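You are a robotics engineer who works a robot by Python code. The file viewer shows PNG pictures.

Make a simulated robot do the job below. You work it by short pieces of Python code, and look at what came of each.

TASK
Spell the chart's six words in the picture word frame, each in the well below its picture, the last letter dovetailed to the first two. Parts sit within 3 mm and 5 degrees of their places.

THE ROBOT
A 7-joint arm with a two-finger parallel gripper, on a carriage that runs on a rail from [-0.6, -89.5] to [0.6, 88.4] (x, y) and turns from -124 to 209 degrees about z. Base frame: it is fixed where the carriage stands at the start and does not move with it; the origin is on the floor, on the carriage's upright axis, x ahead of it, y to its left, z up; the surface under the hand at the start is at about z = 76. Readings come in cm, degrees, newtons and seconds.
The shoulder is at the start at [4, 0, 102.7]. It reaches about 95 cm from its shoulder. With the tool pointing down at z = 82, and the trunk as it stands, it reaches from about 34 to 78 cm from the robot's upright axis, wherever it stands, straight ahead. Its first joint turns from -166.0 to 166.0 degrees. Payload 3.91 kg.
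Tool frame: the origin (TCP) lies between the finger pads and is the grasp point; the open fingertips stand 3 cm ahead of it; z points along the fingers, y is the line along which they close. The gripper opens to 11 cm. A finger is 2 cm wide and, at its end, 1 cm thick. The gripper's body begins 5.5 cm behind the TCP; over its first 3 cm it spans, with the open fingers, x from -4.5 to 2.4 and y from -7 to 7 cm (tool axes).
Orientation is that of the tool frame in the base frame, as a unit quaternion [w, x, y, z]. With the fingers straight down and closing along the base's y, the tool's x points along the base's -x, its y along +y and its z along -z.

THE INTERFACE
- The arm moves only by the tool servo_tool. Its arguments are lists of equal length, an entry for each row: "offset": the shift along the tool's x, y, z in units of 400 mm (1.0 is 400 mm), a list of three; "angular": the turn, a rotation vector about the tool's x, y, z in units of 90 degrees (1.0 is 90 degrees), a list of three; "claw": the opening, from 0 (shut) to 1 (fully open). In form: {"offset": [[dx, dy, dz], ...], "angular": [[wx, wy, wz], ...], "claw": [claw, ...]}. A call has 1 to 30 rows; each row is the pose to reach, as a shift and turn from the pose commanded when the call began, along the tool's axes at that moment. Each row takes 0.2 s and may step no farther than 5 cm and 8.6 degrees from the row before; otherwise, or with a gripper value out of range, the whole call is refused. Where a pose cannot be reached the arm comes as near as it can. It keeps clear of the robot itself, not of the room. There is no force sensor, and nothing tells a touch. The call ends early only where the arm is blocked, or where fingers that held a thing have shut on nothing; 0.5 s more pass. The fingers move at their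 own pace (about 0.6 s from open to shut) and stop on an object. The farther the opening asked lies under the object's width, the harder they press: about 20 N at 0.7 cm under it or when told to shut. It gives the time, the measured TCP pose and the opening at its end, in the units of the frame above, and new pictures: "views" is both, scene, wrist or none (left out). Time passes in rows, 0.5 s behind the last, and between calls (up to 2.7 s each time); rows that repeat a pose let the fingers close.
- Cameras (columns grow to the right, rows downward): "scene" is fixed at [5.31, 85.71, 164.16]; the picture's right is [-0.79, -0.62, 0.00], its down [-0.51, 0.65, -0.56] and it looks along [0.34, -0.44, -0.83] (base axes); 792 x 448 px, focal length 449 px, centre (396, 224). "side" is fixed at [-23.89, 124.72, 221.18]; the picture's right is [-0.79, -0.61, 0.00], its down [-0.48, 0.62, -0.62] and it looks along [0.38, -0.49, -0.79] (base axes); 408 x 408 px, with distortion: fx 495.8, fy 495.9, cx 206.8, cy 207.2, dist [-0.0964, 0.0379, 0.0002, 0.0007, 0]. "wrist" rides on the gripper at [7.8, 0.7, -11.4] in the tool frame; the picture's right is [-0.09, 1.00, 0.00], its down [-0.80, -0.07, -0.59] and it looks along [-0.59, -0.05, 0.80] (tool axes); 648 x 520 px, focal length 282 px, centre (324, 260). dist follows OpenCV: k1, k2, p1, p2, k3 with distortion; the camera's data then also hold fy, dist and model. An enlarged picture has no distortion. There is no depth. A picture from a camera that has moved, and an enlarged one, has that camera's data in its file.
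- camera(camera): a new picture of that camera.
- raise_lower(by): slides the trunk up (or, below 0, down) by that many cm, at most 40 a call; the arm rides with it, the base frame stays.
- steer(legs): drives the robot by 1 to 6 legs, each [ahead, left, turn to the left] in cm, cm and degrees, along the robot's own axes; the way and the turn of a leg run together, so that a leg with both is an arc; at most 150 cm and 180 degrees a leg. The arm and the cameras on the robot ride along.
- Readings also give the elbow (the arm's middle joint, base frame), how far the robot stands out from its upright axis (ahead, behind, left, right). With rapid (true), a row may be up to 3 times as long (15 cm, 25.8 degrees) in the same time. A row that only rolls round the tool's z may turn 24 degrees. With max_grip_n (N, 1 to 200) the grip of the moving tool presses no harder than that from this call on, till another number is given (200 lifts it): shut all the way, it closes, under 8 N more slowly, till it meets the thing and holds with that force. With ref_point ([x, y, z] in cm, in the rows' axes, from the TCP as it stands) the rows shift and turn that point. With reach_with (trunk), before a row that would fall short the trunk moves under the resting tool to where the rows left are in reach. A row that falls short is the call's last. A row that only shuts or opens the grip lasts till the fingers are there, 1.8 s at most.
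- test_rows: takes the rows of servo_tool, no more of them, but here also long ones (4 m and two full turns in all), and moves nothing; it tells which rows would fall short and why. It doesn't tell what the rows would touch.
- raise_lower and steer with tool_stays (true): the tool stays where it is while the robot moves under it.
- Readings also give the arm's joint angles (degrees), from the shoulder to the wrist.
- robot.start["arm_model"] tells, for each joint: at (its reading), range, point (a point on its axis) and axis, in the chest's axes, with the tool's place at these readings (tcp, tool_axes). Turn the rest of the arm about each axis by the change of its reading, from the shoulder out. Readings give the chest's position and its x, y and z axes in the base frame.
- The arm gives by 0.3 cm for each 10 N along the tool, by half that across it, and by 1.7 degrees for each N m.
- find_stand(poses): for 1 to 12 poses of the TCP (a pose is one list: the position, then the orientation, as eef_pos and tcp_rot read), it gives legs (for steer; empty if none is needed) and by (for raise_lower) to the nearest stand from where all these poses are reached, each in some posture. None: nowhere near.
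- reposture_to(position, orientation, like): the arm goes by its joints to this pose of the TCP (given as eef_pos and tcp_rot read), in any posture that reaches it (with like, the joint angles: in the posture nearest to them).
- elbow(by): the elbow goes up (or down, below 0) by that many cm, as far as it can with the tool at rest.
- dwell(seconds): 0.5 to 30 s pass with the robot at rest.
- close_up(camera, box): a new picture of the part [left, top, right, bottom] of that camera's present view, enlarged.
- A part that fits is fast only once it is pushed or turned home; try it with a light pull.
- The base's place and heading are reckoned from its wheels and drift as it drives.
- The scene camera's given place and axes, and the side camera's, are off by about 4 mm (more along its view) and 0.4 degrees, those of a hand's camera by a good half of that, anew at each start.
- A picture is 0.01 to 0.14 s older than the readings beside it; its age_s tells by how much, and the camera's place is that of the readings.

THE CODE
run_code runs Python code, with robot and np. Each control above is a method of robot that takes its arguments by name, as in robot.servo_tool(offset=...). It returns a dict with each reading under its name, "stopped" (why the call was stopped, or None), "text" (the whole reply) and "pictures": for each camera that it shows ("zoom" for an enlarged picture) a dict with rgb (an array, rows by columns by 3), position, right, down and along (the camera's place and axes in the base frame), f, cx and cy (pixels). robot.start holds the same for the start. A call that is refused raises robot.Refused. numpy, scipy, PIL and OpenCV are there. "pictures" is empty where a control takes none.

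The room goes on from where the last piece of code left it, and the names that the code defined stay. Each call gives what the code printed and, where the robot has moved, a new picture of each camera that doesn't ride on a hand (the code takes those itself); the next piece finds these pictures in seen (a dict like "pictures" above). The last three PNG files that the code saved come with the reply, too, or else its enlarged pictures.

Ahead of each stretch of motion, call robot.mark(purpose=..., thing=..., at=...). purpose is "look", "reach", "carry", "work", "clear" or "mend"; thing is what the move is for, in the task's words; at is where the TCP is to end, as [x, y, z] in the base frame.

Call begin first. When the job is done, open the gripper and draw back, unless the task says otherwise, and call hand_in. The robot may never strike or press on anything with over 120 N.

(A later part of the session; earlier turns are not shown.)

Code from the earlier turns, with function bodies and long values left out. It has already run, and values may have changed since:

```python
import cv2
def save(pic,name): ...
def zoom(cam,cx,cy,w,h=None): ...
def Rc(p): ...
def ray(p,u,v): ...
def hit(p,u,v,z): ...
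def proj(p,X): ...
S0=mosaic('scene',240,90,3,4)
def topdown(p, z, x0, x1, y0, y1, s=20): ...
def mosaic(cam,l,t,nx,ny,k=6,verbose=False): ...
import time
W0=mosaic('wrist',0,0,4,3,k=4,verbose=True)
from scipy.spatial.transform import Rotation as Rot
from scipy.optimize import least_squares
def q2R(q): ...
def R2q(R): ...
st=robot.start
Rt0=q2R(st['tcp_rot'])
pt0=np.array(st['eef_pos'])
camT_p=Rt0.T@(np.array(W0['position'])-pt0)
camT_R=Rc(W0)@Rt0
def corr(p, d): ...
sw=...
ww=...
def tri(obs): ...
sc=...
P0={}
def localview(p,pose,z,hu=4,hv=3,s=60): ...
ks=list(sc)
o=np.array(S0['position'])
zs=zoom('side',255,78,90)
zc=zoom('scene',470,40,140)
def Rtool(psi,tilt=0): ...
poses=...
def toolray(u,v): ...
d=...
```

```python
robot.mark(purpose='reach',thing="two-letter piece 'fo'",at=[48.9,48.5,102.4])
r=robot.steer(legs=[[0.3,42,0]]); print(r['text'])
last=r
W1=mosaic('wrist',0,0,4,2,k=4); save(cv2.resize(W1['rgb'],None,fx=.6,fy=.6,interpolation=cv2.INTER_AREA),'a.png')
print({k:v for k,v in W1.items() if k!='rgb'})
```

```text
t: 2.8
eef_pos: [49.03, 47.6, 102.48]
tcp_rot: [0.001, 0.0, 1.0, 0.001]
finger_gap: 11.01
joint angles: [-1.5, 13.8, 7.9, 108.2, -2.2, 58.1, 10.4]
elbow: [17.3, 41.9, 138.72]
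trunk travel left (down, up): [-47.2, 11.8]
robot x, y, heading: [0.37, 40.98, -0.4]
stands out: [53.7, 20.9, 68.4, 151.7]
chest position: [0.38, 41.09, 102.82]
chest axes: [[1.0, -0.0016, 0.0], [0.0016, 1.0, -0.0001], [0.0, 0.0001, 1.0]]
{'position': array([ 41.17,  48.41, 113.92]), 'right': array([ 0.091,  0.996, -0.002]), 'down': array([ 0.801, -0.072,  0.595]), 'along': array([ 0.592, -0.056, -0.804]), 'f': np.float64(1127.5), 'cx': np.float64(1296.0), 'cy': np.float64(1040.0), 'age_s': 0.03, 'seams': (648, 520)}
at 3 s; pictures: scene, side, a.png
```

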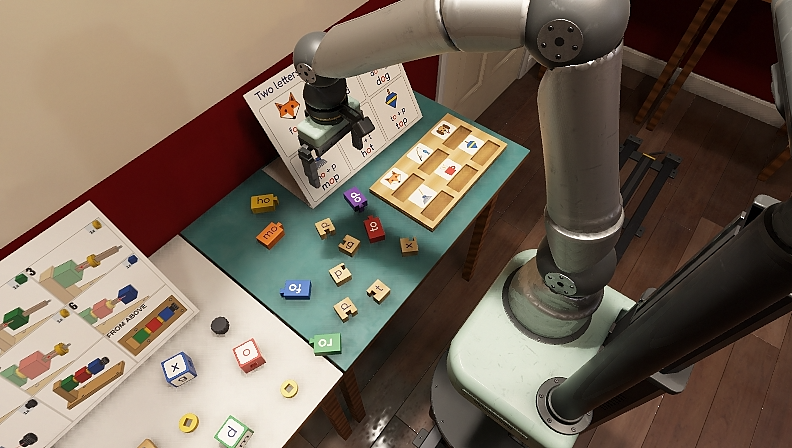

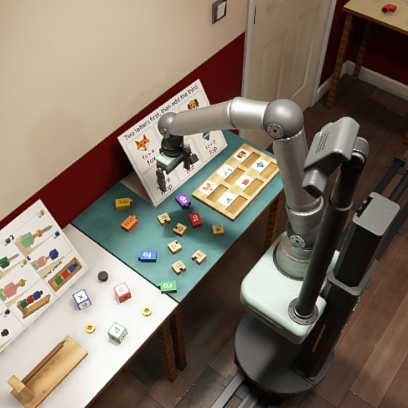

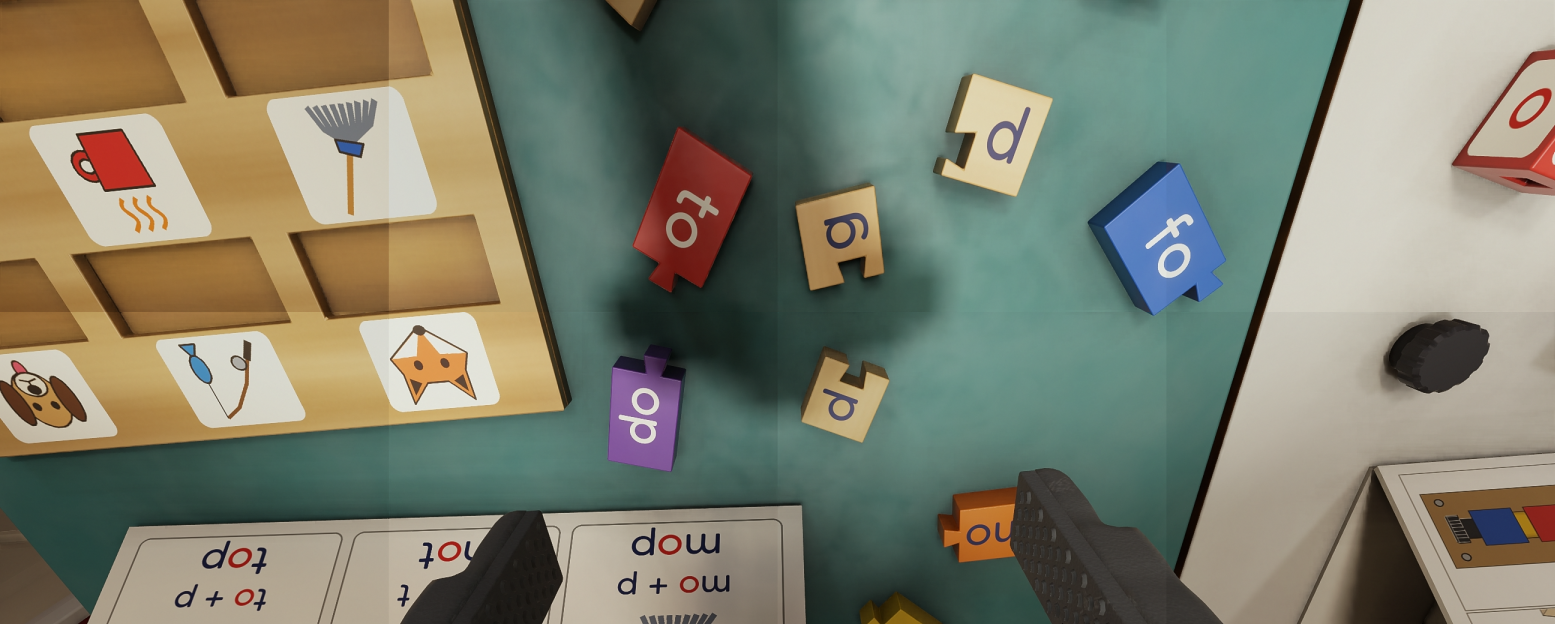

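```python
KEY={'fo':2,'x':2,'ho':1,'t':1,'mo':0,'to':0,'p1':0,'p2':0,'do':-1,'g':-1,'ro':-2,'d':-2}
TWO=('fo','ho','mo','to','do','ro')
WELL={'fox':(-1,1),'rod':(0,1),'dog':(1,1),'mop':(-1,-1),'hot':(0,-1),'top':(1,-1)}
G={};PR={}
def addp(n,v,s):
    G[n]=np.atleast_1d(np.array(v,float)).copy(); PR[n]=(G[n].copy(),np.ones_like(G[n])*np.array(s,float))
addp('zt',75.9,.5); addp('H',2.2,.3)
addp('A',[5.15,3.55,.4,.6,.9],.2); addp('B',[3.55,3.55,.47,.68,.9],.2); addp('key',.36,.05)
addp('F',[40.85,18.9,-90],[2,2,2]); addp('Fd',[9.0,3.8,10.8,8.8,1.4,6.0,4.6,4.5],.2); addp('Fo',[17,-7.4,11.8],.3); addp('dep',.8,.2)
addp('scene',np.zeros(6),[.5,.5,.8,.008,.008,.008]); addp('he',np.zeros(6),[.25,.25,.3,.005,.005,.005])
for k in P0: addp('T_'+k,P0[k],[2,2,10])
def Rz(a): a=np.radians(a); return np.array([[np.cos(a),-np.sin(a),0],[np.sin(a),np.cos(a),0],[0,0,1]])
def outline(k,G):
    c=KEY[k]*G['key'][0]
    if k in TWO:
        L,W,n,m,t=G['A']; a=L/2;b=W/2
        return np.array([(-a,-b),(a,-b),(a,c-n),(a+t,c-m),(a+t,c+m),(a,c+n),(a,b),(-a,b)])
    L,W,n,m,t=G['B']; a=L/2;b=W/2
    return np.array([(-a,-b),(a,-b),(a,b),(-a,b),(-a,c+n),(-a+t,c+m),(-a+t,c-m),(-a,c-n)])
def objpose(o,G):
    # origin: centre of the top face
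    p=G[o]
    if o[0]=='T': return np.array([p[0],p[1],G['zt'][0]+G['H'][0]]),Rz(p[2])
    if o[0]=='P': return np.array([p[0],p[1],G['zt'][0]+G['Fd'][4]-G['dep'][0]+G['H'][0]]),Rz(p[2])
    if o[0]=='F': return np.array([p[0],p[1],G['zt'][0]+G['Fd'][4]]),Rz(p[2])
    return np.array([p[0],p[1],p[3]]),Rot.from_rotvec(np.radians([p[4],p[5],0])).as_matrix()@Rz(p[2])
def pname(o): return o.split('_')[1]
def edges(o,G):
    c,R=objpose(o,G); E=[]
    if o[0]=='F':
        L,W,pu,pv,h,cu,cv_,co=G['Fd']
        for i,j in WELL.values():
            u,v=i*pu,j*pv/2
            q=[(u-L/2,v-W/2,0),(u+L/2,v-W/2,0),(u+L/2,v+W/2,0),(u-L/2,v+W/2,0)]
            E+=[(q[a],q[(a+1)%4]) for a in range(4)]
            v+=co;a=cu/2;b=cv_/2;r=.5
            E+=[((u-a+r,v-b,0),(u+a-r,v-b,0)),((u+a,v-b+r,0),(u+a,v+b-r,0)),((u+a-r,v+b,0),(u-a+r,v+b,0)),((u-a,v+b-r,0),(u-a,v-b+r,0))]
        a,b0,b1=G['Fo'];q=[(-a,b0,0),(a,b0,0),(a,b1,0),(-a,b1,0)]
        E+=[(q[a],q[(a+1)%4]) for a in range(4)]
        E=np.array(E)
    else:
        q=outline(pname(o),G); top=np.c_[q,np.zeros(8)]; bot=top-[0,0,G['H'][0]]
        E=np.concatenate([np.stack([top,np.roll(top,-1,0)],1),np.stack([bot,np.roll(bot,-1,0)],1),np.stack([top,bot],1)])
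    return E@R.T+c
def wellpos(w,G,F='F'):
    c,R=objpose(F,G); i,j=WELL[w]; return c+R@[i*G['Fd'][2],j*G['Fd'][3]/2,0]
V={}
def addview(n,pic,kind,objs,gap=None,sig=None):
    V[n]=dict(pic=pic,kind=kind,objs=list(objs),gap=gap,obs={},pts=[],n=n)
    if kind=='wrist': addp('v_'+n,np.zeros(6),sig or [.04,.04,.04,.0015,.0015,.0015])
def cam(n,G):
    v=V[n]
    if v['kind']=='scene': return corr(v['pic'],G['scene'])
    return corr(v['pic'],G['he']+G['v_'+n])
camT_p=np.array([7.82,.72,-11.44]); _R=Rc(W0)@np.diag([-1.,1,-1]); U_,_,Vt_=np.linalg.svd(_R); camT_R=U_@Vt_
def toolpose(pic):
    R=Rc(corr(pic,np.zeros(6))).T@camT_R; return np.array(pic['position'])-R@camT_p,R
def boxhit(o,X,lo,hi):
    d=X-o; d=np.where(abs(d)<1e-9,1e-9,d); t1=(np.array(lo)-o)/d; t2=(np.array(hi)-o)/d
    tn=np.minimum(t1,t2).max(1); tf=np.maximum(t1,t2).min(1); return (tn<tf)&(tf>0)&(tn<1)
def inpoly(q,P):
    ins=np.zeros(len(P),bool)
    for a,b in zip(q,np.roll(q,-1,0)):
        if a[1]!=b[1]: ins^=((a[1]>P[:,1])!=(b[1]>P[:,1]))&(P[:,0]<(b[0]-a[0])*(P[:,1]-a[1])/(b[1]-a[1])+a[0])
    return ins
def occluded(n,o,X,G):
    v=V[n]; C=np.array(cam(n,G)['position']); m=np.zeros(len(X),bool)
    for o2 in v['objs']:
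        if o2[0]=='F': continue
        c,R=objpose(o2,G); q=outline(pname(o2),G); Xl=(X-c)@R; Cl=(C-c)@R; H=G['H'][0]
        if o2!=o:
            e=.12; a=(G['A'] if pname(o2) in TWO else G['B'])
            m|=boxhit(Cl,Xl,[-a[0]/2-e,-a[1]/2-e,-H-e],[a[0]/2+e,a[1]/2+e,e])
            if pname(o2) in TWO: m|=boxhit(Cl,Xl,[0,q[3,1]-e,-H-e],[q[3,0]+e,q[4,1]+e,e])
        else:
            low=Xl[:,2]<-.01; d=Cl-Xl; T=-Xl[:,2]/d[:,2]
            for s in np.linspace(.04,1,14): m|=low&inpoly(q,(Xl+d*(T*s)[:,None])[:,:2])
    if v['kind']=='wrist':
        p,R=toolpose(corr(v['pic'],G['v_'+n])); Xl=(X-p)@R; Cl=(C-p)@R; g=v['gap']/2
        for s in(1,-1):
            for zz,th in((3.15,1.25),(1,1.9)):
                y=sorted([s*(g-.12),s*(g+th)]); m|=boxhit(Cl,Xl,[-1.2,y[0],-6],[1.2,y[1],zz])
        m|=boxhit(Cl,Xl,[-4.5,-7.2,-11],[2.45,7.2,-5.4])
    return m
def measure(n,G,rad_cm=.15,objs=None):
    v=V[n]; p=cam(n,G); img=p['rgb']; Hh,Ww=img.shape[:2]; C=np.array(p['position'])
    im=cv2.GaussianBlur(img.astype(np.float32),(0,0),1.0)
    for o in (objs or v['objs']):
        E=edges(o,G); ids=[];pts=[];wts=[]
        for i,(a,b) in enumerate(E):
            if min((a-C)@p['along'],(b-C)@p['along'])<2: continue
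            L=np.linalg.norm(b-a); ua,ub=proj(p,a),proj(p,b); lp=np.linalg.norm(ub-ua)
            if lp<10: continue
            t=(ub-ua)/lp; nn=np.array([-t[1],t[0]])
            N=int(np.clip(lp/7,3,40)); e=min(.15/L,.25); X=a+np.linspace(e,1-e,N)[:,None]*(b-a)
            rad=max(3,int(rad_cm*p['f']/np.linalg.norm((a+b)/2-C)))
            if o[0]!='F' and 8<=i<16 and abs((proj(p,E[i-8].mean(0))-ua)@nn)<2*rad+2: continue
            if o[0]!='F' and i>=16 and lp<40: continue
            U=proj(p,X); ok=(U[:,0]>rad+5)&(U[:,0]<Ww-rad-5)&(U[:,1]>rad+5)&(U[:,1]<Hh-rad-5)
            if ok.sum()<2: continue
            ok&=~occluded(n,o,X,G); U=U[ok]
            if len(U)<2: continue
            s=np.arange(-rad-1,rad+1.01,.5)
            prof=0
            for k in(-2,0,2):
                Q=(U[:,None,:]+s[None,:,None]*nn+k*t-.5).astype(np.float32)
                prof=prof+cv2.remap(im,Q[...,0],Q[...,1],cv2.INTER_LINEAR)/3
            g=np.linalg.norm(prof[:,2:]-prof[:,:-2],axis=2); s2=s[1:-1]; cur=[]
            for u,gg in zip(U,g):
                j=gg.argmax()
                if j<2 or j>len(gg)-3 or gg[j]<3.5: continue
                den=gg[j-2]-2*gg[j]+gg[j+2]; off=.5*(gg[j-2]-gg[j+2])/den if den<0 else 0
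                q=u+nn*(s2[j]+off)
                if 'seams' in p:
                    sw_,sh_=p['seams']
                    if min(q[0]%sw_,-q[0]%sw_)<4 or min(q[1]%sh_,-q[1]%sh_)<4: continue
                cur.append(q)
            if len(cur)<2: continue
            w=min(1,np.sqrt(6/len(cur)))*(0.5 if (o[0]!='F' and i>=8) else 1)
            pts+=cur; ids+=[i]*len(cur); wts+=[w]*len(cur)
        v['obs'][o]=(np.array(ids,int),np.array(pts).reshape(-1,2),np.array(wts))
def resid_vo(n,o,G,p=None):
    ids,pts,w=V[n]['obs'][o]
    if not len(ids): return np.zeros(0)
    p=p or cam(n,G); uv=proj(p,edges(o,G)[ids]); t=uv[:,1]-uv[:,0]; t/=np.linalg.norm(t,axis=1)[:,None]; d=pts-uv[:,0]
    return d[:,1]*t[:,0]-d[:,0]*t[:,1]
def resid_view(n,G):
    v=V[n]; p=cam(n,G); out=[]; sg=.7 if v['kind']=='scene' else 1.2*p['f']/1127
    for o in v['obs']:
        r=resid_vo(n,o,G,p)/sg; out.append(np.sign(r)*1.5*np.sqrt(np.log1p((r/1.5)**2))*v['obs'][o][2])
    for o,i,uv in v['pts']: out.append((proj(p,edges(o,G)[i,0])-uv)/3)
    return np.concatenate(out) if out else np.zeros(0)
EXTRA=[]
def depends(n,name):
    v=V[n]
    if name.startswith('v_'): return name=='v_'+n
    if name=='scene': return v['kind']=='scene'
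    if name=='he': return v['kind']=='wrist'
    if '_' in name or name=='F': return name in v['objs']
    return True
def solve(views,free,it=12,extra=True):
    idx={};k=0
    for f in free: idx[f]=slice(k,k+len(G[f])); k+=len(G[f])
    sig=np.concatenate([PR[f][1] for f in free]); mu=np.concatenate([PR[f][0] for f in free])
    def setx(x):
        for f in free: G[f]=x[idx[f]].copy()
    def ex(): return np.concatenate([e(G) for e in EXTRA]) if (EXTRA and extra) else np.zeros(0)
    def fun(x): setx(x); return np.concatenate([resid_view(n,G) for n in views]+[ex(),(x-mu)/sig])
    def jac(x):
        setx(x); Js=[]
        for n in list(views)+[None]:
            fn=(lambda: resid_view(n,G)) if n else ex
            r0=fn(); J=np.zeros((len(r0),k))
            for f in free:
                if not len(r0) or (n and not depends(n,f)): continue
                for j in range(len(G[f])):
                    G[f][j]+=1e-5; J[:,idx[f].start+j]=(fn()-r0)/1e-5; G[f][j]-=1e-5
            Js.append(J)
        return np.vstack(Js+[np.diag(1/sig)])
    s=least_squares(fun,np.concatenate([G[f] for f in free]),jac,x_scale='jac',max_nfev=it); setx(s.x)
    sd=np.sqrt(np.diag(np.linalg.inv(s.jac.T@s.jac))); return {f:sd[idx[f]] for f in free}
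def overlay(n,box=None,scale=1):
    p=cam(n,G); im=p['rgb'].copy()
    for o,(ids,pts,w) in V[n]['obs'].items():
        E=edges(o,G)
        for i in set(ids):
            uv=(proj(p,E[i])-.5)*16; cv2.line(im,tuple(uv[0].astype(int)),tuple(uv[1].astype(int)),(0,255,255),1,cv2.LINE_AA,4)
        for q in pts: cv2.circle(im,tuple(((q-.5)*16).astype(int)),24,(255,0,0),-1,cv2.LINE_AA,4)
    if box: im=im[box[1]:box[3],box[0]:box[2]]
    return cv2.resize(im,None,fx=scale,fy=scale,interpolation=cv2.INTER_AREA) if scale!=1 else im
def report(n): print(n,{o:(len(V[n]['obs'][o][0]),round(float(np.median(abs(resid_vo(n,o,G)))),2)) for o in V[n]['obs'] if len(V[n]['obs'][o][0])})
ALL=['F']+['T_'+k for k in P0]
addview('S0',S0,'scene',ALL); addview('W0',W0,'wrist',ALL,11,[1,1,1,.006,.006,.006]); addview('W1',W1,'wrist',ALL,11)
wi={w:i for i,w in enumerate(WELL)}; ci=[1,0,3,2]
for w in sw: V['S0']['pts']+=[('F',wi[w]*8+ci[j],np.array(sw[w][j])) for j in range(4)]
for w in ww: V['W0']['pts']+=[('F',wi[w]*8+ci[j],np.array(ww[w][j])+[1000,0]) for j in range(4)]
V['W1']['pts']+=[('F',ci[j],np.array(q)/.6) for j,q in enumerate([(288,233),(474,214),(500,304),(328,319)])]
V['W1']['pts']+=[('F',8+ci[j],np.array(q)/.6) for j,q in enumerate([(71,255),(252,237),(291,322),(124,337)])]
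V['W1']['pts']+=[('T_d',i,np.array(q)/.6) for i,q in zip([3,2,1,0],[(973,73),(1053,98),(1016,196),(940,175)])]
for k in sc:
    if k!='ho': V['S0']['pts']+=[('T_'+k,i,np.array(q)) for i,q in zip([7,6,1,0] if k in TWO else [3,2,1,0],sc[k])]
V['S0']['pts']+=[('T_ho',7,np.array([68,637])),('T_ho',6,np.array([198,624]))]
t0=time.time()
solve(['S0','W0','W1'],['scene','he','v_W0','v_W1','zt']+ALL,20)
for n in V: V[n]['pts']=[]
for rad in(.3,.15):
    for n in V: measure(n,G,rad)
    sd=solve(list(V),list(G),10)
print(time.time()-t0)
for f in G: print(f,G[f],sd[f])
for n in V: report(n)
save(overlay('W1',scale=.7),'a.png'); save(overlay('S0',[0,100,1650,1650]),'b.png')
```

```text
9.89251184463501
zt [75.976] [0.299]
H [2.137] [0.016]
A [5.149 3.553 0.38  0.593 0.898] [0.029 0.02  0.009 0.009 0.007]
B [3.57  3.567 0.468 0.681 0.907] [0.02  0.02  0.008 0.009 0.007]
key [0.349] [0.004]
F [ 39.722  18.693 -91.495] [0.258 0.283 0.202]
Fd [ 9.037  3.804 10.803  8.79   1.787  6.014  4.619  4.426] [0.05  0.022 0.06  0.049 0.018 0.034 0.026 0.025]
Fo [16.983 -7.358 11.74 ] [0.094 0.043 0.066]
dep [0.8] [0.2]
scene [-1.005  0.084 -0.232  0.001  0.017  0.02 ] [0.264 0.22  0.466 0.001 0.002 0.003]
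he [-0.036 -0.098 -0.06   0.005 -0.014  0.011] [0.212 0.21  0.245 0.002 0.002 0.003]
T_ho [  69.738   53.954 -133.798] [0.284 0.244 0.285]
T_mo [ 61.686  59.399 -88.443] [0.259 0.235 0.266]
T_do [ 52.861  39.567 162.572] [0.244 0.232 0.238]
T_to [ 43.605  43.875 -35.725] [0.229 0.219 0.242]
T_fo [47.231 65.567 36.537] [0.231 0.229 0.242]
T_ro [34.274 70.681 41.005] [0.23  0.237 0.28 ]
T_p1 [ 52.917  50.412 -25.469] [0.238 0.221 0.287]
T_g [  45.45    50.624 -173.89 ] [0.227 0.216 0.28 ]
T_x [ 34.544  42.753 134.345] [0.229 0.219 0.305]
T_d [42.326 57.421 70.516] [0.224 0.216 0.27 ]
T_t [ 33.199  55.684 -94.663] [0.225 0.214 0.305]
T_p2 [ 36.156  62.955 -17.094] [0.224 0.221 0.3  ]
v_W0 [ 0.073 -0.703 -0.587 -0.003 -0.003  0.002] [0.234 0.138 0.102 0.002 0.002 0.001]
v_W1 [-0.003 -0.001 -0.     0.001 -0.001  0.001] [0.04  0.04  0.04  0.001 0.001 0.001]
S0 {'F': (833, 0.39), 'T_ho': (91, 0.31), 'T_mo': (92, 0.16), 'T_do': (88, 0.07), 'T_to': (78, 0.23), 'T_fo': (89, 0.36), 'T_ro': (105, 0.74), 'T_p1': (66, 0.06), 'T_g': (71, 0.11), 'T_x': (62, 0.12), 'T_d': (62, 0.12), 'T_t': (86, 0.09), 'T_p2': (71, 0.13)}
W0 {'F': (1012, 0.32), 'T_do': (163, 0.19), 'T_to': (47, 0.58)}
W1 {'F': (891, 0.43), 'T_ho': (29, 0.25), 'T_mo': (67, 0.18), 'T_do': (95, 0.4), 'T_to': (108, 0.45), 'T_fo': (142, 0.26), 'T_p1': (85, 0.11), 'T_g': (88, 0.17), 'T_x': (19, 0.24), 'T_d': (122, 0.11)}
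at 3 s; pictures: a.png, b.png
```

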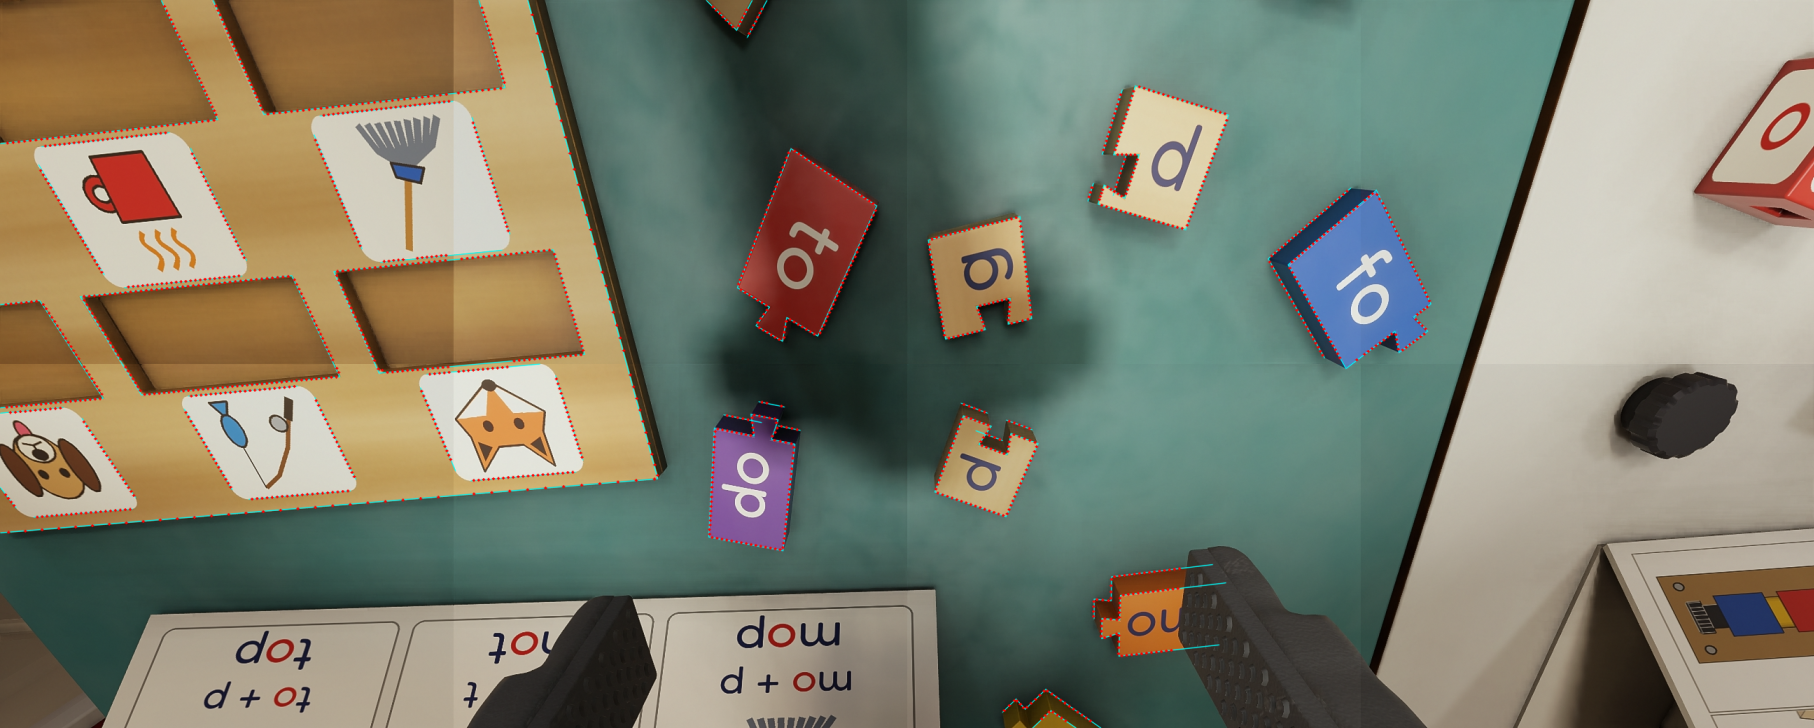

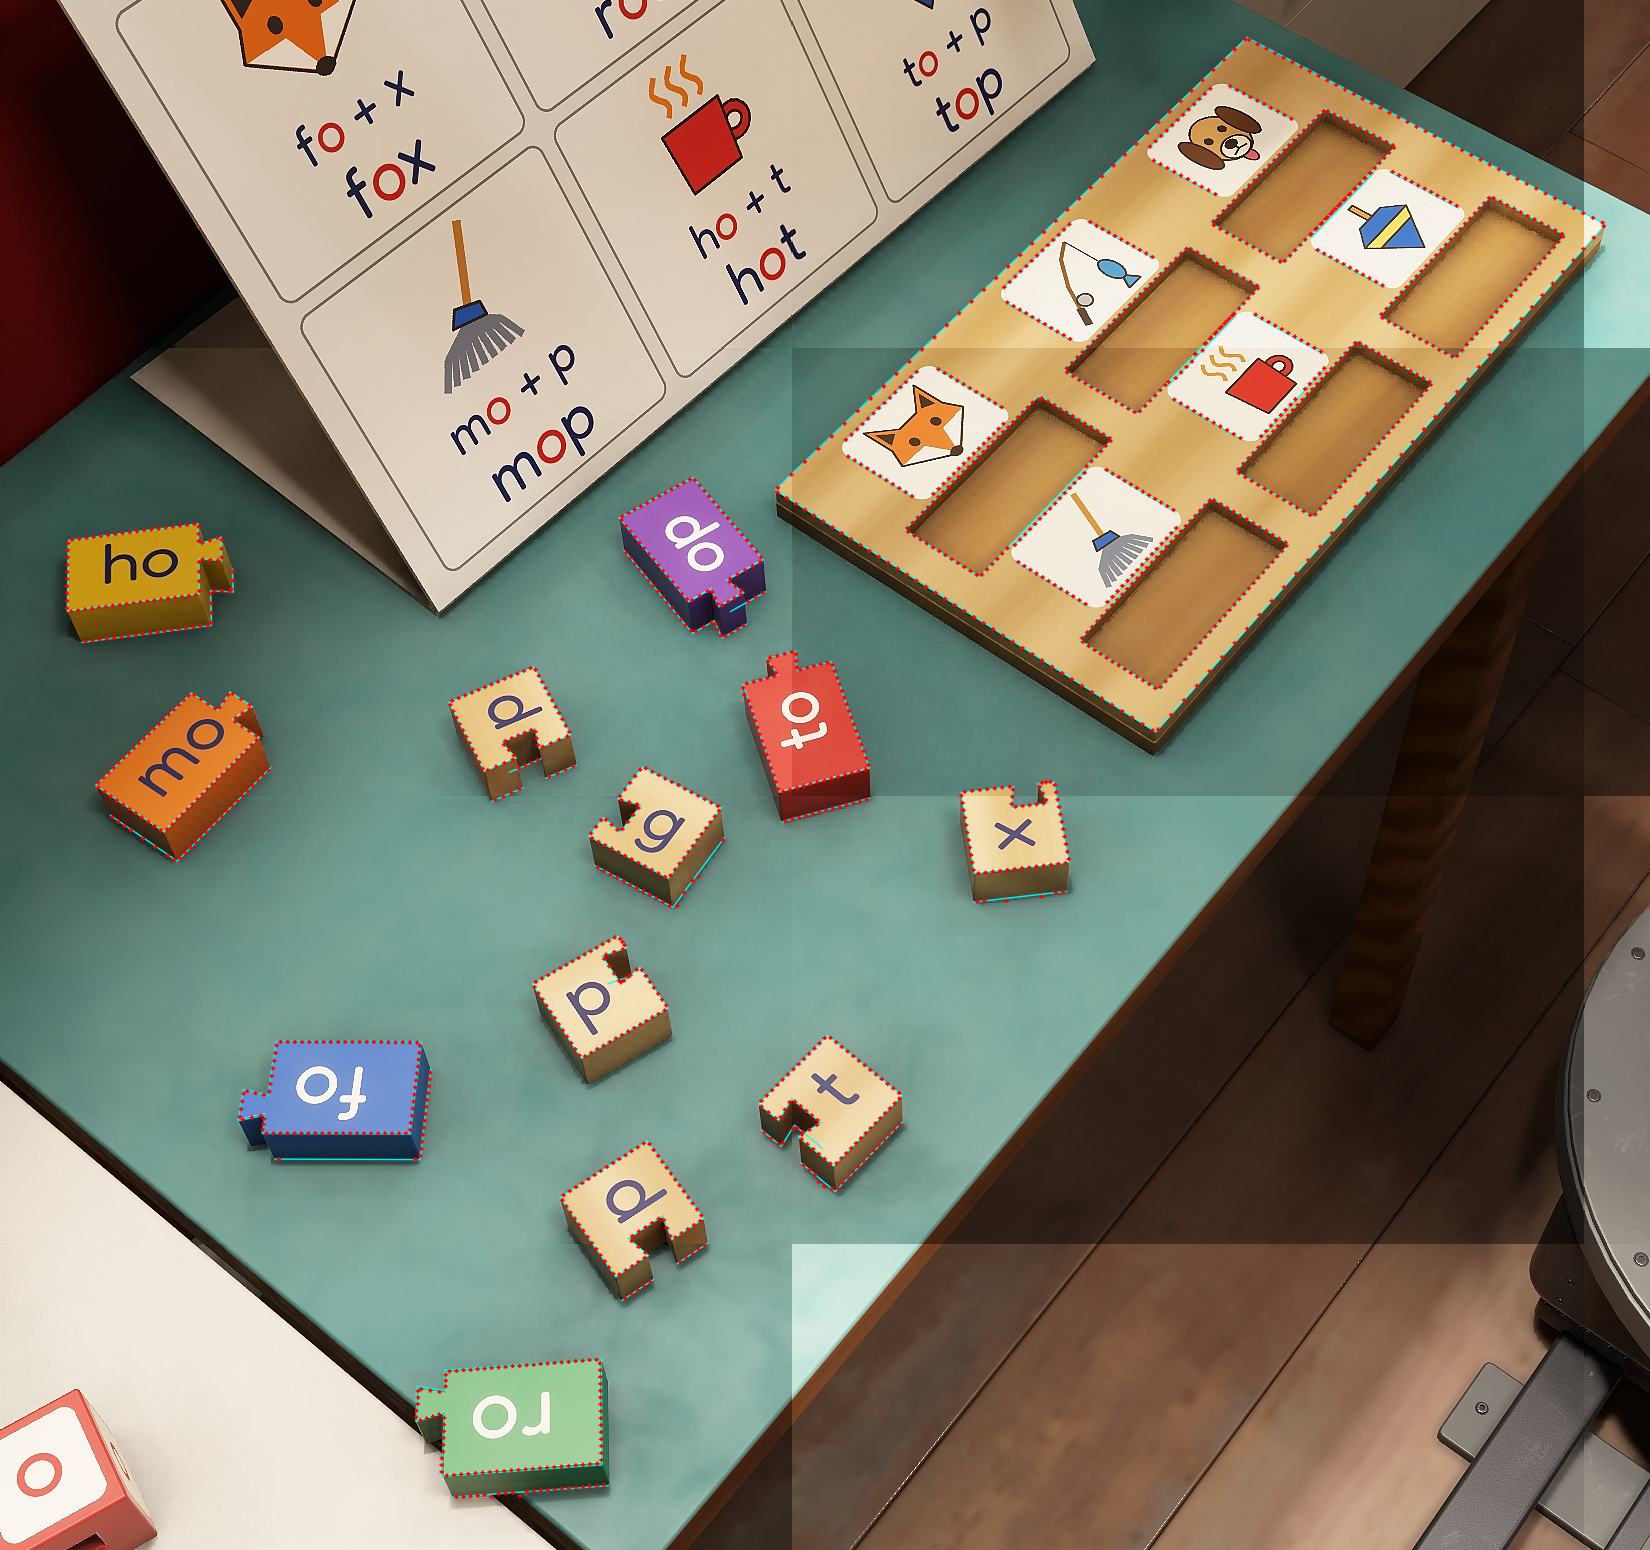

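```python
def vheight(p,a,b,z):
    X=hit(p,*a,z); d=ray(p,*b); o=np.array(p['position']); t=((X-o)[:2]@d[:2])/(d[:2]@d[:2]); return z-(o+t*d)[2]
print(vheight(S0,(1156,833),(1155,854),77.4),vheight(S0,(776,594),(777,614),77.4),vheight(S0,(779,893),(783,920),78.1))
def cost(): return {n:round(float((resid_view(n,G)**2).sum()),1) for n in V}
print(cost())
for it in range(3):
    for n in V: measure(n,G,.15)
    sd=solve(list(V),list(G),40); print(cost(),G['he'],G['Fd'][4])
for f in ['zt','H','A','B','key','F','Fd','scene','he','v_W0']: print(f,G[f],sd[f])
for n in V: report(n)
```

```text
1.4824934776250842 1.328892396745303 1.9655286022317853
{'S0': 298.0, 'W0': 65.6, 'W1': 112.3}
{'S0': 257.5, 'W0': 69.6, 'W1': 106.3} [-0.045 -0.105 -0.066  0.006 -0.014  0.012] 1.792351217573928
{'S0': 260.2, 'W0': 69.5, 'W1': 106.8} [-0.045 -0.105 -0.066  0.006 -0.014  0.012] 1.7930160634618246
{'S0': 259.8, 'W0': 69.3, 'W1': 106.8} [-0.046 -0.105 -0.066  0.006 -0.014  0.012] 1.7928935665857133
zt [75.976] [0.299]
H [2.137] [0.016]
A [5.149 3.553 0.38  0.592 0.898] [0.029 0.02  0.008 0.009 0.007]
B [3.57  3.567 0.468 0.681 0.907] [0.02  0.02  0.008 0.009 0.007]
key [0.35] [0.004]
F [ 39.668  18.685 -91.572] [0.258 0.283 0.201]
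Fd [ 9.038  3.806 10.803  8.795  1.793  6.013  4.608  4.424] [0.05  0.022 0.06  0.049 0.018 0.034 0.026 0.025]
scene [-1.071  0.096 -0.234  0.001  0.018  0.021] [0.263 0.22  0.466 0.001 0.002 0.003]
he [-0.046 -0.105 -0.066  0.006 -0.014  0.012] [0.212 0.21  0.245 0.002 0.002 0.003]
v_W0 [ 0.079 -0.71  -0.606 -0.002 -0.003  0.001] [0.234 0.137 0.102 0.002 0.002 0.001]
S0 {'F': (838, 0.41), 'T_ho': (91, 0.3), 'T_mo': (93, 0.16), 'T_do': (88, 0.06), 'T_to': (78, 0.23), 'T_fo': (91, 0.37), 'T_ro': (105, 0.72), 'T_p1': (66, 0.05), 'T_g': (71, 0.12), 'T_x': (60, 0.11), 'T_d': (62, 0.12), 'T_t': (86, 0.09), 'T_p2': (71, 0.14)}
W0 {'F': (1085, 0.3), 'T_do': (154, 0.16), 'T_to': (48, 0.53)}
W1 {'F': (901, 0.44), 'T_ho': (29, 0.23), 'T_mo': (67, 0.14), 'T_do': (95, 0.41), 'T_to': (108, 0.49), 'T_fo': (142, 0.26), 'T_p1': (85, 0.1), 'T_g': (88, 0.18), 'T_x': (19, 0.19), 'T_d': (122, 0.12)}
at 3 s; pictures: none, as the robot has not moved
```

```python
def peredge(n,o):
    ids=V[n]['obs'][o][0]; r=resid_vo(n,o,G); N=len(edges(o,G))
    return np.array([np.median(r[ids==i]) if (ids==i).any() else np.nan for i in range(N)])
np.set_printoptions(precision=2)
for n in V:
    e=peredge(n,'F'); print(n); print(e[:48].reshape(6,8)); print(e[48:])
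for k in P0: print(k,peredge('S0','T_'+k)[:16])
for k in ['do','to','fo','g','d','p1']: print(k,peredge('W1','T_'+k)[:16])
np.set_printoptions(precision=3)
save(cv2.resize(S0['rgb'][560:880,750:1330],None,fx=2.5,fy=2.5,interpolation=cv2.INTER_CUBIC),'a.png')
z=zoom('wrist',220,140,108); save(cv2.resize(z['rgb'],None,fx=2,fy=2,interpolation=cv2.INTER_CUBIC),'b.png')
```

```text
S0
[[ 0.46 -0.84 -0.6  -0.16 -0.19  0.44  0.   -0.41]
 [ 0.29 -0.73 -0.52  0.71 -0.31  0.74  0.14 -0.61]
 [ 0.18 -0.76 -0.49  0.5  -0.38  0.79  0.21 -0.67]
 [-0.25 -0.56 -0.35  0.49 -0.33  0.79  0.23 -0.7 ]
 [-0.02 -0.47 -0.32  0.43 -0.39  1.1   0.47 -0.81]
 [-0.28 -0.42 -0.06  0.14   nan  1.28   nan -1.05]]
[ 0.04 -0.52 -0.29  0.95]
W0
[[ 0.18  1.67  0.16 -2.66  0.03 -0.39  0.06  0.22]
 [ 0.27  1.28  0.13 -0.65 -0.08 -0.28  0.16  0.27]
 [ 0.15 -0.1   0.09  0.15 -0.29  0.05  0.26  0.02]
 [  nan   nan   nan   nan   nan -0.85 -0.49  0.74]
 [  nan  1.12  0.85   nan  0.61 -0.48 -0.42  0.51]
 [  nan -0.03  0.79  0.01  0.55  0.13 -0.32  0.01]]
[  nan -0.69  0.15 -0.67]
W1
[[ 0.03 -1.37 -0.02 -0.15  0.09  0.33 -0.07 -0.19]
 [-0.32 -1.8  -0.17  1.36 -0.03  0.43  0.08 -0.41]
 [-0.48   nan -0.04  1.54 -0.31  0.51  0.25 -0.5 ]
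 [  nan -0.56  0.45  1.21  0.62  1.09 -0.43 -0.92]
 [  nan   nan  0.47  0.72  0.46  1.54 -0.27 -1.35]
 [  nan   nan   nan   nan   nan   nan   nan   nan]]
[ nan  nan 0.4  1.08]
ho [ 0.36 -0.05  0.16  0.24  0.34  0.22  0.14  0.38 -0.39  0.08 -0.14  0.04   nan   nan   nan   nan]
mo [0.15 0.01 0.17 0.08 0.1  0.08 0.17 0.47 0.12  nan  nan  nan  nan  nan  nan 0.54]
do [-0.    0.21 -0.08  0.1   0.23  0.09  0.09  0.   -0.01  0.06 -0.07  0.04   nan -0.01   nan   nan]
to [0.29 0.17 0.27 0.15 0.14 0.06 0.13 0.26  nan  nan  nan  nan  nan  nan  nan 0.52]
fo [-0.35 -0.8  -0.71 -0.89 -0.27  0.11 -0.36 -0.59   nan   nan   nan   nan   nan   nan  0.03  0.21]
ro [-0.76 -1.1  -1.93 -0.99 -0.14 -0.28 -1.16 -0.72   nan   nan   nan   nan   nan   nan -0.02   nan]
p1 [ 0.02  0.04  0.02  0.07  0.04  0.04  0.22  0.02   nan   nan   nan  0.13   nan -0.14   nan -0.18]
g [ 0.14 -0.01  0.12 -0.    0.12  0.12 -0.14  0.02  0.05  0.83   nan   nan   nan   nan   nan   nan]
x [ 0.18  0.2  -0.    0.19 -0.08 -0.02 -0.31  0.09   nan  0.11   nan   nan   nan   nan   nan   nan]
d [ 0.17  0.01 -0.18 -0.05  0.33  0.06 -0.08 -0.18   nan   nan   nan   nan   nan   nan  1.26   nan]
t [ 0.07 -0.05 -0.12  0.11 -0.29 -0.12 -0.01 -0.08  0.     nan   nan  0.17  0.44  0.03   nan -0.01]
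p2 [-0.18 -0.21 -0.14 -0.01  0.04 -0.12  0.   -0.07   nan   nan   nan  0.13   nan   nan   nan -0.15]
do [-0.31 -0.18  0.87  0.01  0.01 -0.32 -0.89 -0.46   nan  0.41   nan  0.44   nan  0.3    nan   nan]
to [ 0.53  0.08  0.52  0.28  0.3   0.15  1.49 -0.27   nan   nan   nan   nan   nan   nan   nan   nan]
fo [ 0.17 -0.09  0.14  0.38  0.05  0.36  0.27 -0.32  0.55   nan   nan   nan   nan   nan   nan  0.08]
g [-0.18  0.32  0.32  0.01  0.13  0.09 -0.08  0.17   nan   nan   nan   nan   nan   nan   nan   nan]
d [-0.06 -0.11  0.39  0.01 -0.12  0.02  0.26  0.     nan   nan   nan  0.17   nan  0.14   nan  0.21]
p1 [ 0.1  -0.08 -0.12 -0.06 -0.09 -0.06  0.08 -0.03   nan   nan   nan  0.17   nan  0.07   nan  0.11]
at 3 s; pictures: a.png, b.png
```

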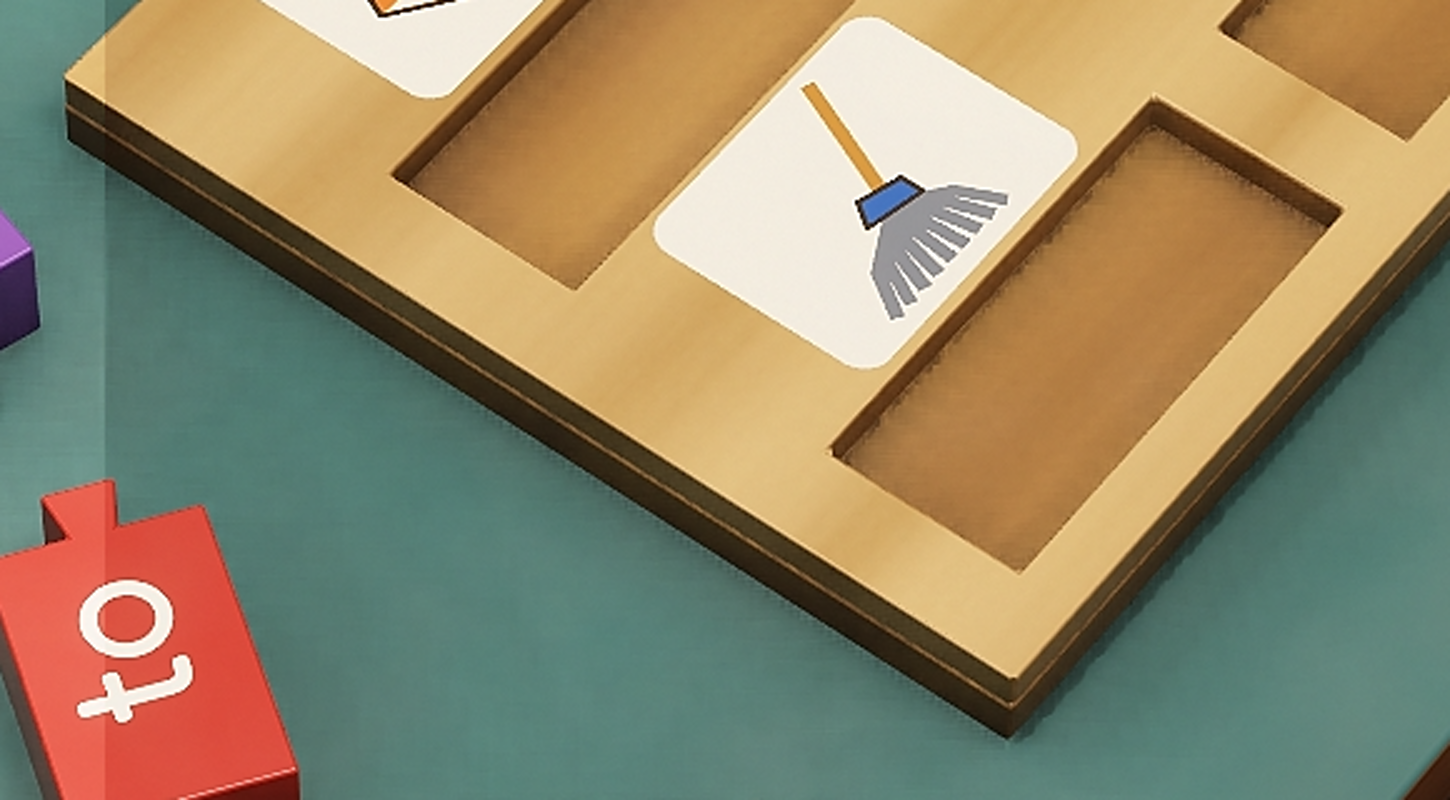

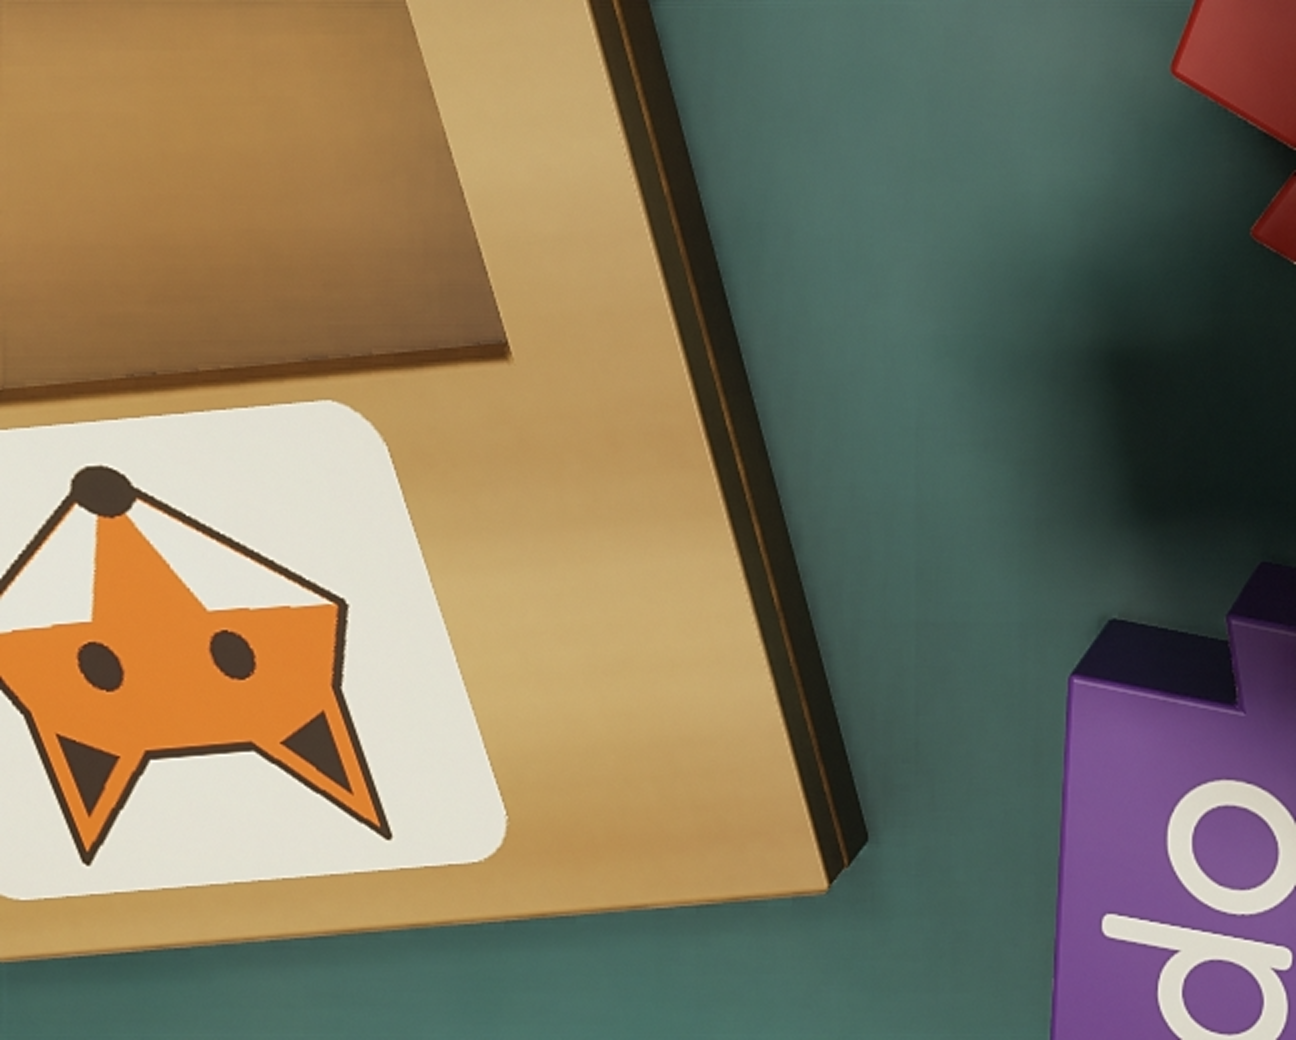

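```python
addp('card',[.04]*6,.04)
_edges0=edges
def edges(o,G):
    E=_edges0(o,G)
    if o[0]=='F':
        for i in range(6): E[i*8+4:i*8+8,:,2]+=G['card'][i]
    return E
def resid_view(n,G,wts=False):
    v=V[n]; p=cam(n,G); out=[]; W=[]; sg=.7 if v['kind']=='scene' else v.get('sg',1.2)*p['f']/1127
    for o in v['obs']:
        r=resid_vo(n,o,G,p)/sg; out.append(r); W.append(v['obs'][o][2]/np.sqrt(1+(r/v.get('rob',1.5))**2))
    if not out: return np.zeros(0)
    return np.concatenate(W) if wts else np.concatenate(out)
def solve(views,free,it=5,extra=True):
    idx={};k=0
    for f in free: idx[f]=slice(k,k+len(G[f])); k+=len(G[f])
    sig=np.concatenate([PR[f][1] for f in free]); mu=np.concatenate([PR[f][0] for f in free])
    def ex(): return np.concatenate([e(G) for e in EXTRA]) if (EXTRA and extra) else np.zeros(0)
    for _ in range(it):
        x=np.concatenate([G[f] for f in free]); A=np.diag(1/sig**2); b=(x-mu)/sig**2
        for n in list(views)+[None]:
            fn=(lambda: resid_view(n,G)) if n else ex
            r0=fn()
            if not len(r0): continue
            w=resid_view(n,G,True) if n else np.ones(len(r0)); J=np.zeros((len(r0),k))
            for f in free:
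                if n and not depends(n,f): continue
                for j in range(len(G[f])):
                    x0=G[f][j]; G[f][j]=x0+1e-7; J[:,idx[f].start+j]=(fn()-r0)/1e-7; G[f][j]=x0
            J*=w[:,None]; A+=J.T@J; b+=J.T@(r0*w)
        x=x-np.linalg.solve(A,b)
        for f in free: G[f]=x[idx[f]].copy()
    sd=np.sqrt(np.diag(np.linalg.inv(A))); return {f:sd[idx[f]] for f in free}
addp('tip',[1,3,0],[.05,.08,.05])
def toolcam(G,f=1127.5,cx=1296,cy=1040): return corr(dict(position=camT_p,right=camT_R[0],down=camT_R[1],along=camT_R[2],f=f,cx=cx,cy=cy),G['he'])
def fingers(G):
    a,z,e=G['tip']; y=5.5+e
    return ((proj(toolcam(G),[[a,-y,z],[-a,-y,z],[a,y,z],[-a,y,z]])-np.array([(903,852),(939,965),(1698,788),(1683,908)]))/2).ravel()
EXTRA[:]=[fingers]
for it in range(2):
    sd=solve(list(V),list(G),5)
    for n in V: measure(n,G,.15)
for f in G: print(f,G[f],sd[f])
print(fingers(G))
for n in V: report(n)
```

```text
zt [75.916] [0.241]
H [2.137] [0.016]
A [5.155 3.556 0.38  0.594 0.899] [0.029 0.02  0.008 0.009 0.007]
B [3.574 3.57  0.469 0.681 0.909] [0.02  0.02  0.008 0.009 0.007]
key [0.35] [0.003]
F [ 40.648  18.718 -90.43 ] [0.111 0.172 0.148]
Fd [ 9.027  3.806 10.791  8.794  1.732  6.007  4.607  4.411] [0.05  0.021 0.059 0.048 0.018 0.033 0.026 0.024]
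Fo [16.977 -7.362 11.758] [0.093 0.042 0.065]
dep [0.8] [0.2]
scene [-0.073 -0.148 -0.083  0.001  0.004  0.006] [0.17  0.118 0.414 0.001 0.002 0.002]
he [-0.003  0.058  0.144  0.002 -0.003 -0.002] [0.036 0.054 0.134 0.002 0.002 0.002]
T_ho [  70.064   54.513 -132.783] [0.178 0.083 0.252]
T_mo [ 61.892  59.816 -87.418] [0.141 0.088 0.227]
T_do [ 53.4    39.814 163.624] [0.106 0.071 0.193]
T_to [ 44.058  43.954 -34.653] [0.082 0.058 0.196]
T_fo [47.292 65.717 37.609] [0.096 0.108 0.199]
T_ro [34.218 70.59  42.039] [0.105 0.136 0.238]
T_p1 [ 53.262  50.66  -24.414] [0.103 0.054 0.253]
T_g [  45.781   50.735 -172.854] [0.083 0.053 0.243]
T_x [ 35.01   42.669 135.394] [0.088 0.07  0.268]
T_d [42.53  57.474 71.577] [0.083 0.073 0.231]
T_t [ 33.42   55.569 -93.605] [0.092 0.075 0.272]
T_p2 [ 36.246  62.895 -16.033] [0.092 0.099 0.266]
v_W0 [ 0.207 -0.025 -0.083 -0.    -0.003 -0.001] [0.231 0.111 0.084 0.002 0.002 0.001]
v_W1 [ 0.002 -0.001  0.     0.    -0.    -0.   ] [0.04  0.04  0.04  0.001 0.001 0.001]
card [0.083 0.092 0.092 0.09  0.097 0.102] [0.011 0.01  0.011 0.01  0.009 0.013]
tip [0.943 2.998 0.019] [0.016 0.076 0.043]
[-0.166 -0.168  0.236 -0.292  0.144 -0.072 -0.253  0.583]
S0 {'F': (856, 0.1), 'T_ho': (91, 0.31), 'T_mo': (93, 0.2), 'T_do': (88, 0.08), 'T_to': (78, 0.24), 'T_fo': (90, 0.39), 'T_ro': (104, 0.73), 'T_p1': (66, 0.07), 'T_g': (72, 0.1), 'T_x': (60, 0.09), 'T_d': (62, 0.07), 'T_t': (86, 0.11), 'T_p2': (71, 0.15)}
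W0 {'F': (1089, 0.18), 'T_do': (153, 0.11), 'T_to': (48, 0.37)}
W1 {'F': (904, 0.08), 'T_ho': (29, 0.19), 'T_mo': (64, 0.18), 'T_do': (95, 0.38), 'T_to': (108, 0.46), 'T_fo': (142, 0.18), 'T_p1': (85, 0.09), 'T_g': (88, 0.15), 'T_x': (19, 0.28), 'T_d': (124, 0.07)}
at 3 s; pictures: none, as the robot has not moved
```

```python
OPEN=5.2/11; SHUT=2.7/11
tp,tR=toolpose(W1); print(tp,np.degrees(np.arctan2(tR[1,0],tR[0,0])))
CMD=dict(p=np.array([49.01,47.65,102.46]),psi=179.9,claw=1.0); LOG=[]
def rows_from(P,PS,CL):
    R=Rtool(CMD['psi'])
    return dict(offset=[[float(v) for v in R.T@(p-CMD['p'])/40] for p in P],angular=[[0.,0.,float(-(s-CMD['psi'])/90)] for s in PS],claw=[float(c) for c in CL])
def run(P,PS,CL,test=False,**kw):
    global last
    a=rows_from(P,PS,CL)
    if test: return robot.test_rows(**a)['text']
    r=robot.servo_tool(**a,**kw); last=r
    CMD.update(p=np.array(P[-1],float),psi=float(PS[-1]),claw=float(CL[-1]))
    e=np.array(r['eef_pos'])-CMD['p']; w=np.degrees(Rot.from_matrix(q2R(r['tcp_rot'])@Rtool(CMD['psi']).T).as_rotvec())
    LOG.append((CMD['p'].copy(),CMD['psi'],e,w))
    print('rows',len(P),'t',r['t'],'stopped',r['stopped'],'cmd',CMD['p'],round(CMD['psi'],2),'err',e,w,'gap',r['finger_gap'],'q',r['joint angles'],'trunk',r['trunk travel left (down, up)'])
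    if r['stopped']: print(r['text']); raise RuntimeError('stopped')
    return r
def arc(B,psi,up=1.5,down=0.,ztop=None,claw=None,vmax=4.5,wmax=8.4,ramp=2.5):
    A=CMD['p']; B=np.array(B,float); A1=A+[0,0,up]; B1=B+[0,0,down]
    ztop=ztop or max(A1[2],B1[2])+5
    c1=np.array([*A[:2],ztop]) if up>0 else A1+(np.array([*B[:2],ztop])-A1)*.4; c2=np.array([*B[:2],ztop])
    t=np.linspace(0,1,300)[:,None]; l=np.linspace(0,1,30)[:,None]
    Q=np.vstack([A+l*(A1-A),(1-t)**3*A1+3*(1-t)**2*t*c1+3*(1-t)*t*t*c2+t**3*B1,B1+l*(B-B1)])
    f=np.r_[np.zeros(30),(3*t*t-2*t**3).ravel(),np.ones(30)]; Y=CMD['psi']+f*(psi-CMD['psi'])
    s=np.r_[0,np.cumsum(np.maximum(np.linalg.norm(np.diff(Q,axis=0),axis=1)/vmax,abs(np.diff(Y))/wmax)+1e-9)]
    r2=ramp+1.5; N=max(int(np.ceil(s[-1]+(ramp+r2)/2)),7); tt=np.linspace(0,N,N*20+1)
    v=np.minimum(1,np.minimum(tt/ramp,(N-tt)/r2)); S=np.r_[0,np.cumsum((v[1:]+v[:-1])/2)]; S=(S/S[-1]*s[-1])[20::20]
    P=np.stack([np.interp(S,s,Q[:,i]) for i in range(3)],1); PS=np.interp(S,s,Y)
    claw=CMD['claw'] if claw is None else claw
    CL=CMD['claw']+(claw-CMD['claw'])*np.clip(np.arange(1,N+1)/(N*.5),0,1)
    return list(P),list(PS),list(CL)
def worldpoly(o):
    c,R=objpose(o,G); q=outline(pname(o),G); q=np.vstack([a+np.linspace(0,1,20)[:,None]*(b-a) for a,b in zip(q,np.roll(q,-1,0))]); return (np.c_[q,np.zeros(len(q))]@R.T+c)
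for k in P0:
    c,R=objpose('T_'+k,G); best=(99,'')
    for k2 in list(P0)+['F']:
        if k2==k: continue
        X=worldpoly('T_'+k2) if k2!='F' else np.vstack([a+np.linspace(0,1,200)[:,None]*(b-a) for a,b in edges('F',G)[48:]])
        L=abs((X-c)@R); d=np.hypot(np.maximum(L[:,0]-1,0),np.maximum(L[:,1]-3.7,0)).min(); best=min(best,(round(d,2),k2))
    print(k,best,end='; ')
g=G['T_fo']; tgt=[g[0],g[1],83.6]; path=arc(tgt,g[2]+180,up=0,ztop=91,claw=OPEN)
print(run(*path,test=True))
robot.mark(purpose='reach',thing="two-letter piece 'fo'",at=[float(g[0]),float(g[1]),80.15])
run(*path)
def snap(n,objs,k=4,box=(0,0,4,2)):
    pic=mosaic('wrist',*box,k=k); addview(n,pic,'wrist',objs,last['finger_gap']); V[n]['cmd']=(CMD['p'].copy(),CMD['psi']); V[n]['read']=(np.array(last['eef_pos']),q2R(last['tcp_rot']))
    p,R=toolpose(pic); print(n,'picture pose - cmd',p-CMD['p'],np.degrees(Rot.from_matrix(R@Rtool(CMD['psi']).T).as_rotvec())); return pic
CUR=list(ALL)
snap('h_fo',CUR); measure('h_fo',G,.3); report('h_fo'); save(overlay('h_fo',scale=.6),'a.png')
```

```text
[ 48.997  47.652 102.487] 179.84226788172487
ho (np.float64(3.06), 'mo'); mo (np.float64(4.51), 'ho'); do (np.float64(0.58), 'F'); to (np.float64(1.3), 'g'); fo (np.float64(5.34), 'd'); ro (np.float64(2.25), 'p2'); p1 (np.float64(3.39), 'g'); g (np.float64(1.15), 'd'); x (np.float64(2.68), 'to'); d (np.float64(2.16), 'p2'); t (np.float64(3.1), 'd'); p2 (np.float64(1.99), 't'); every row is in reach
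rows 10 t 5.2 stopped None cmd [47.292 65.717 83.6  ] 217.61 err [-0.072 -0.067 -0.26 ] [-0.072 -0.145  0.095] gap 5.19 q [-18.1, 37.2, 15.1, 108.4, -15.8, 36.4, 5.2] trunk [-47.2, 11.8]
h_fo picture pose - cmd [-0.019  0.163 -0.209] [-0.108 -0.073  0.083]
h_fo {'T_fo': (13, 13.52), 'T_ro': (182, 4.27), 'T_p1': (175, 7.55), 'T_g': (108, 5.76), 'T_d': (132, 4.4), 'T_p2': (32, 14.75)}
at 5 s; pictures: scene, side, a.png
```

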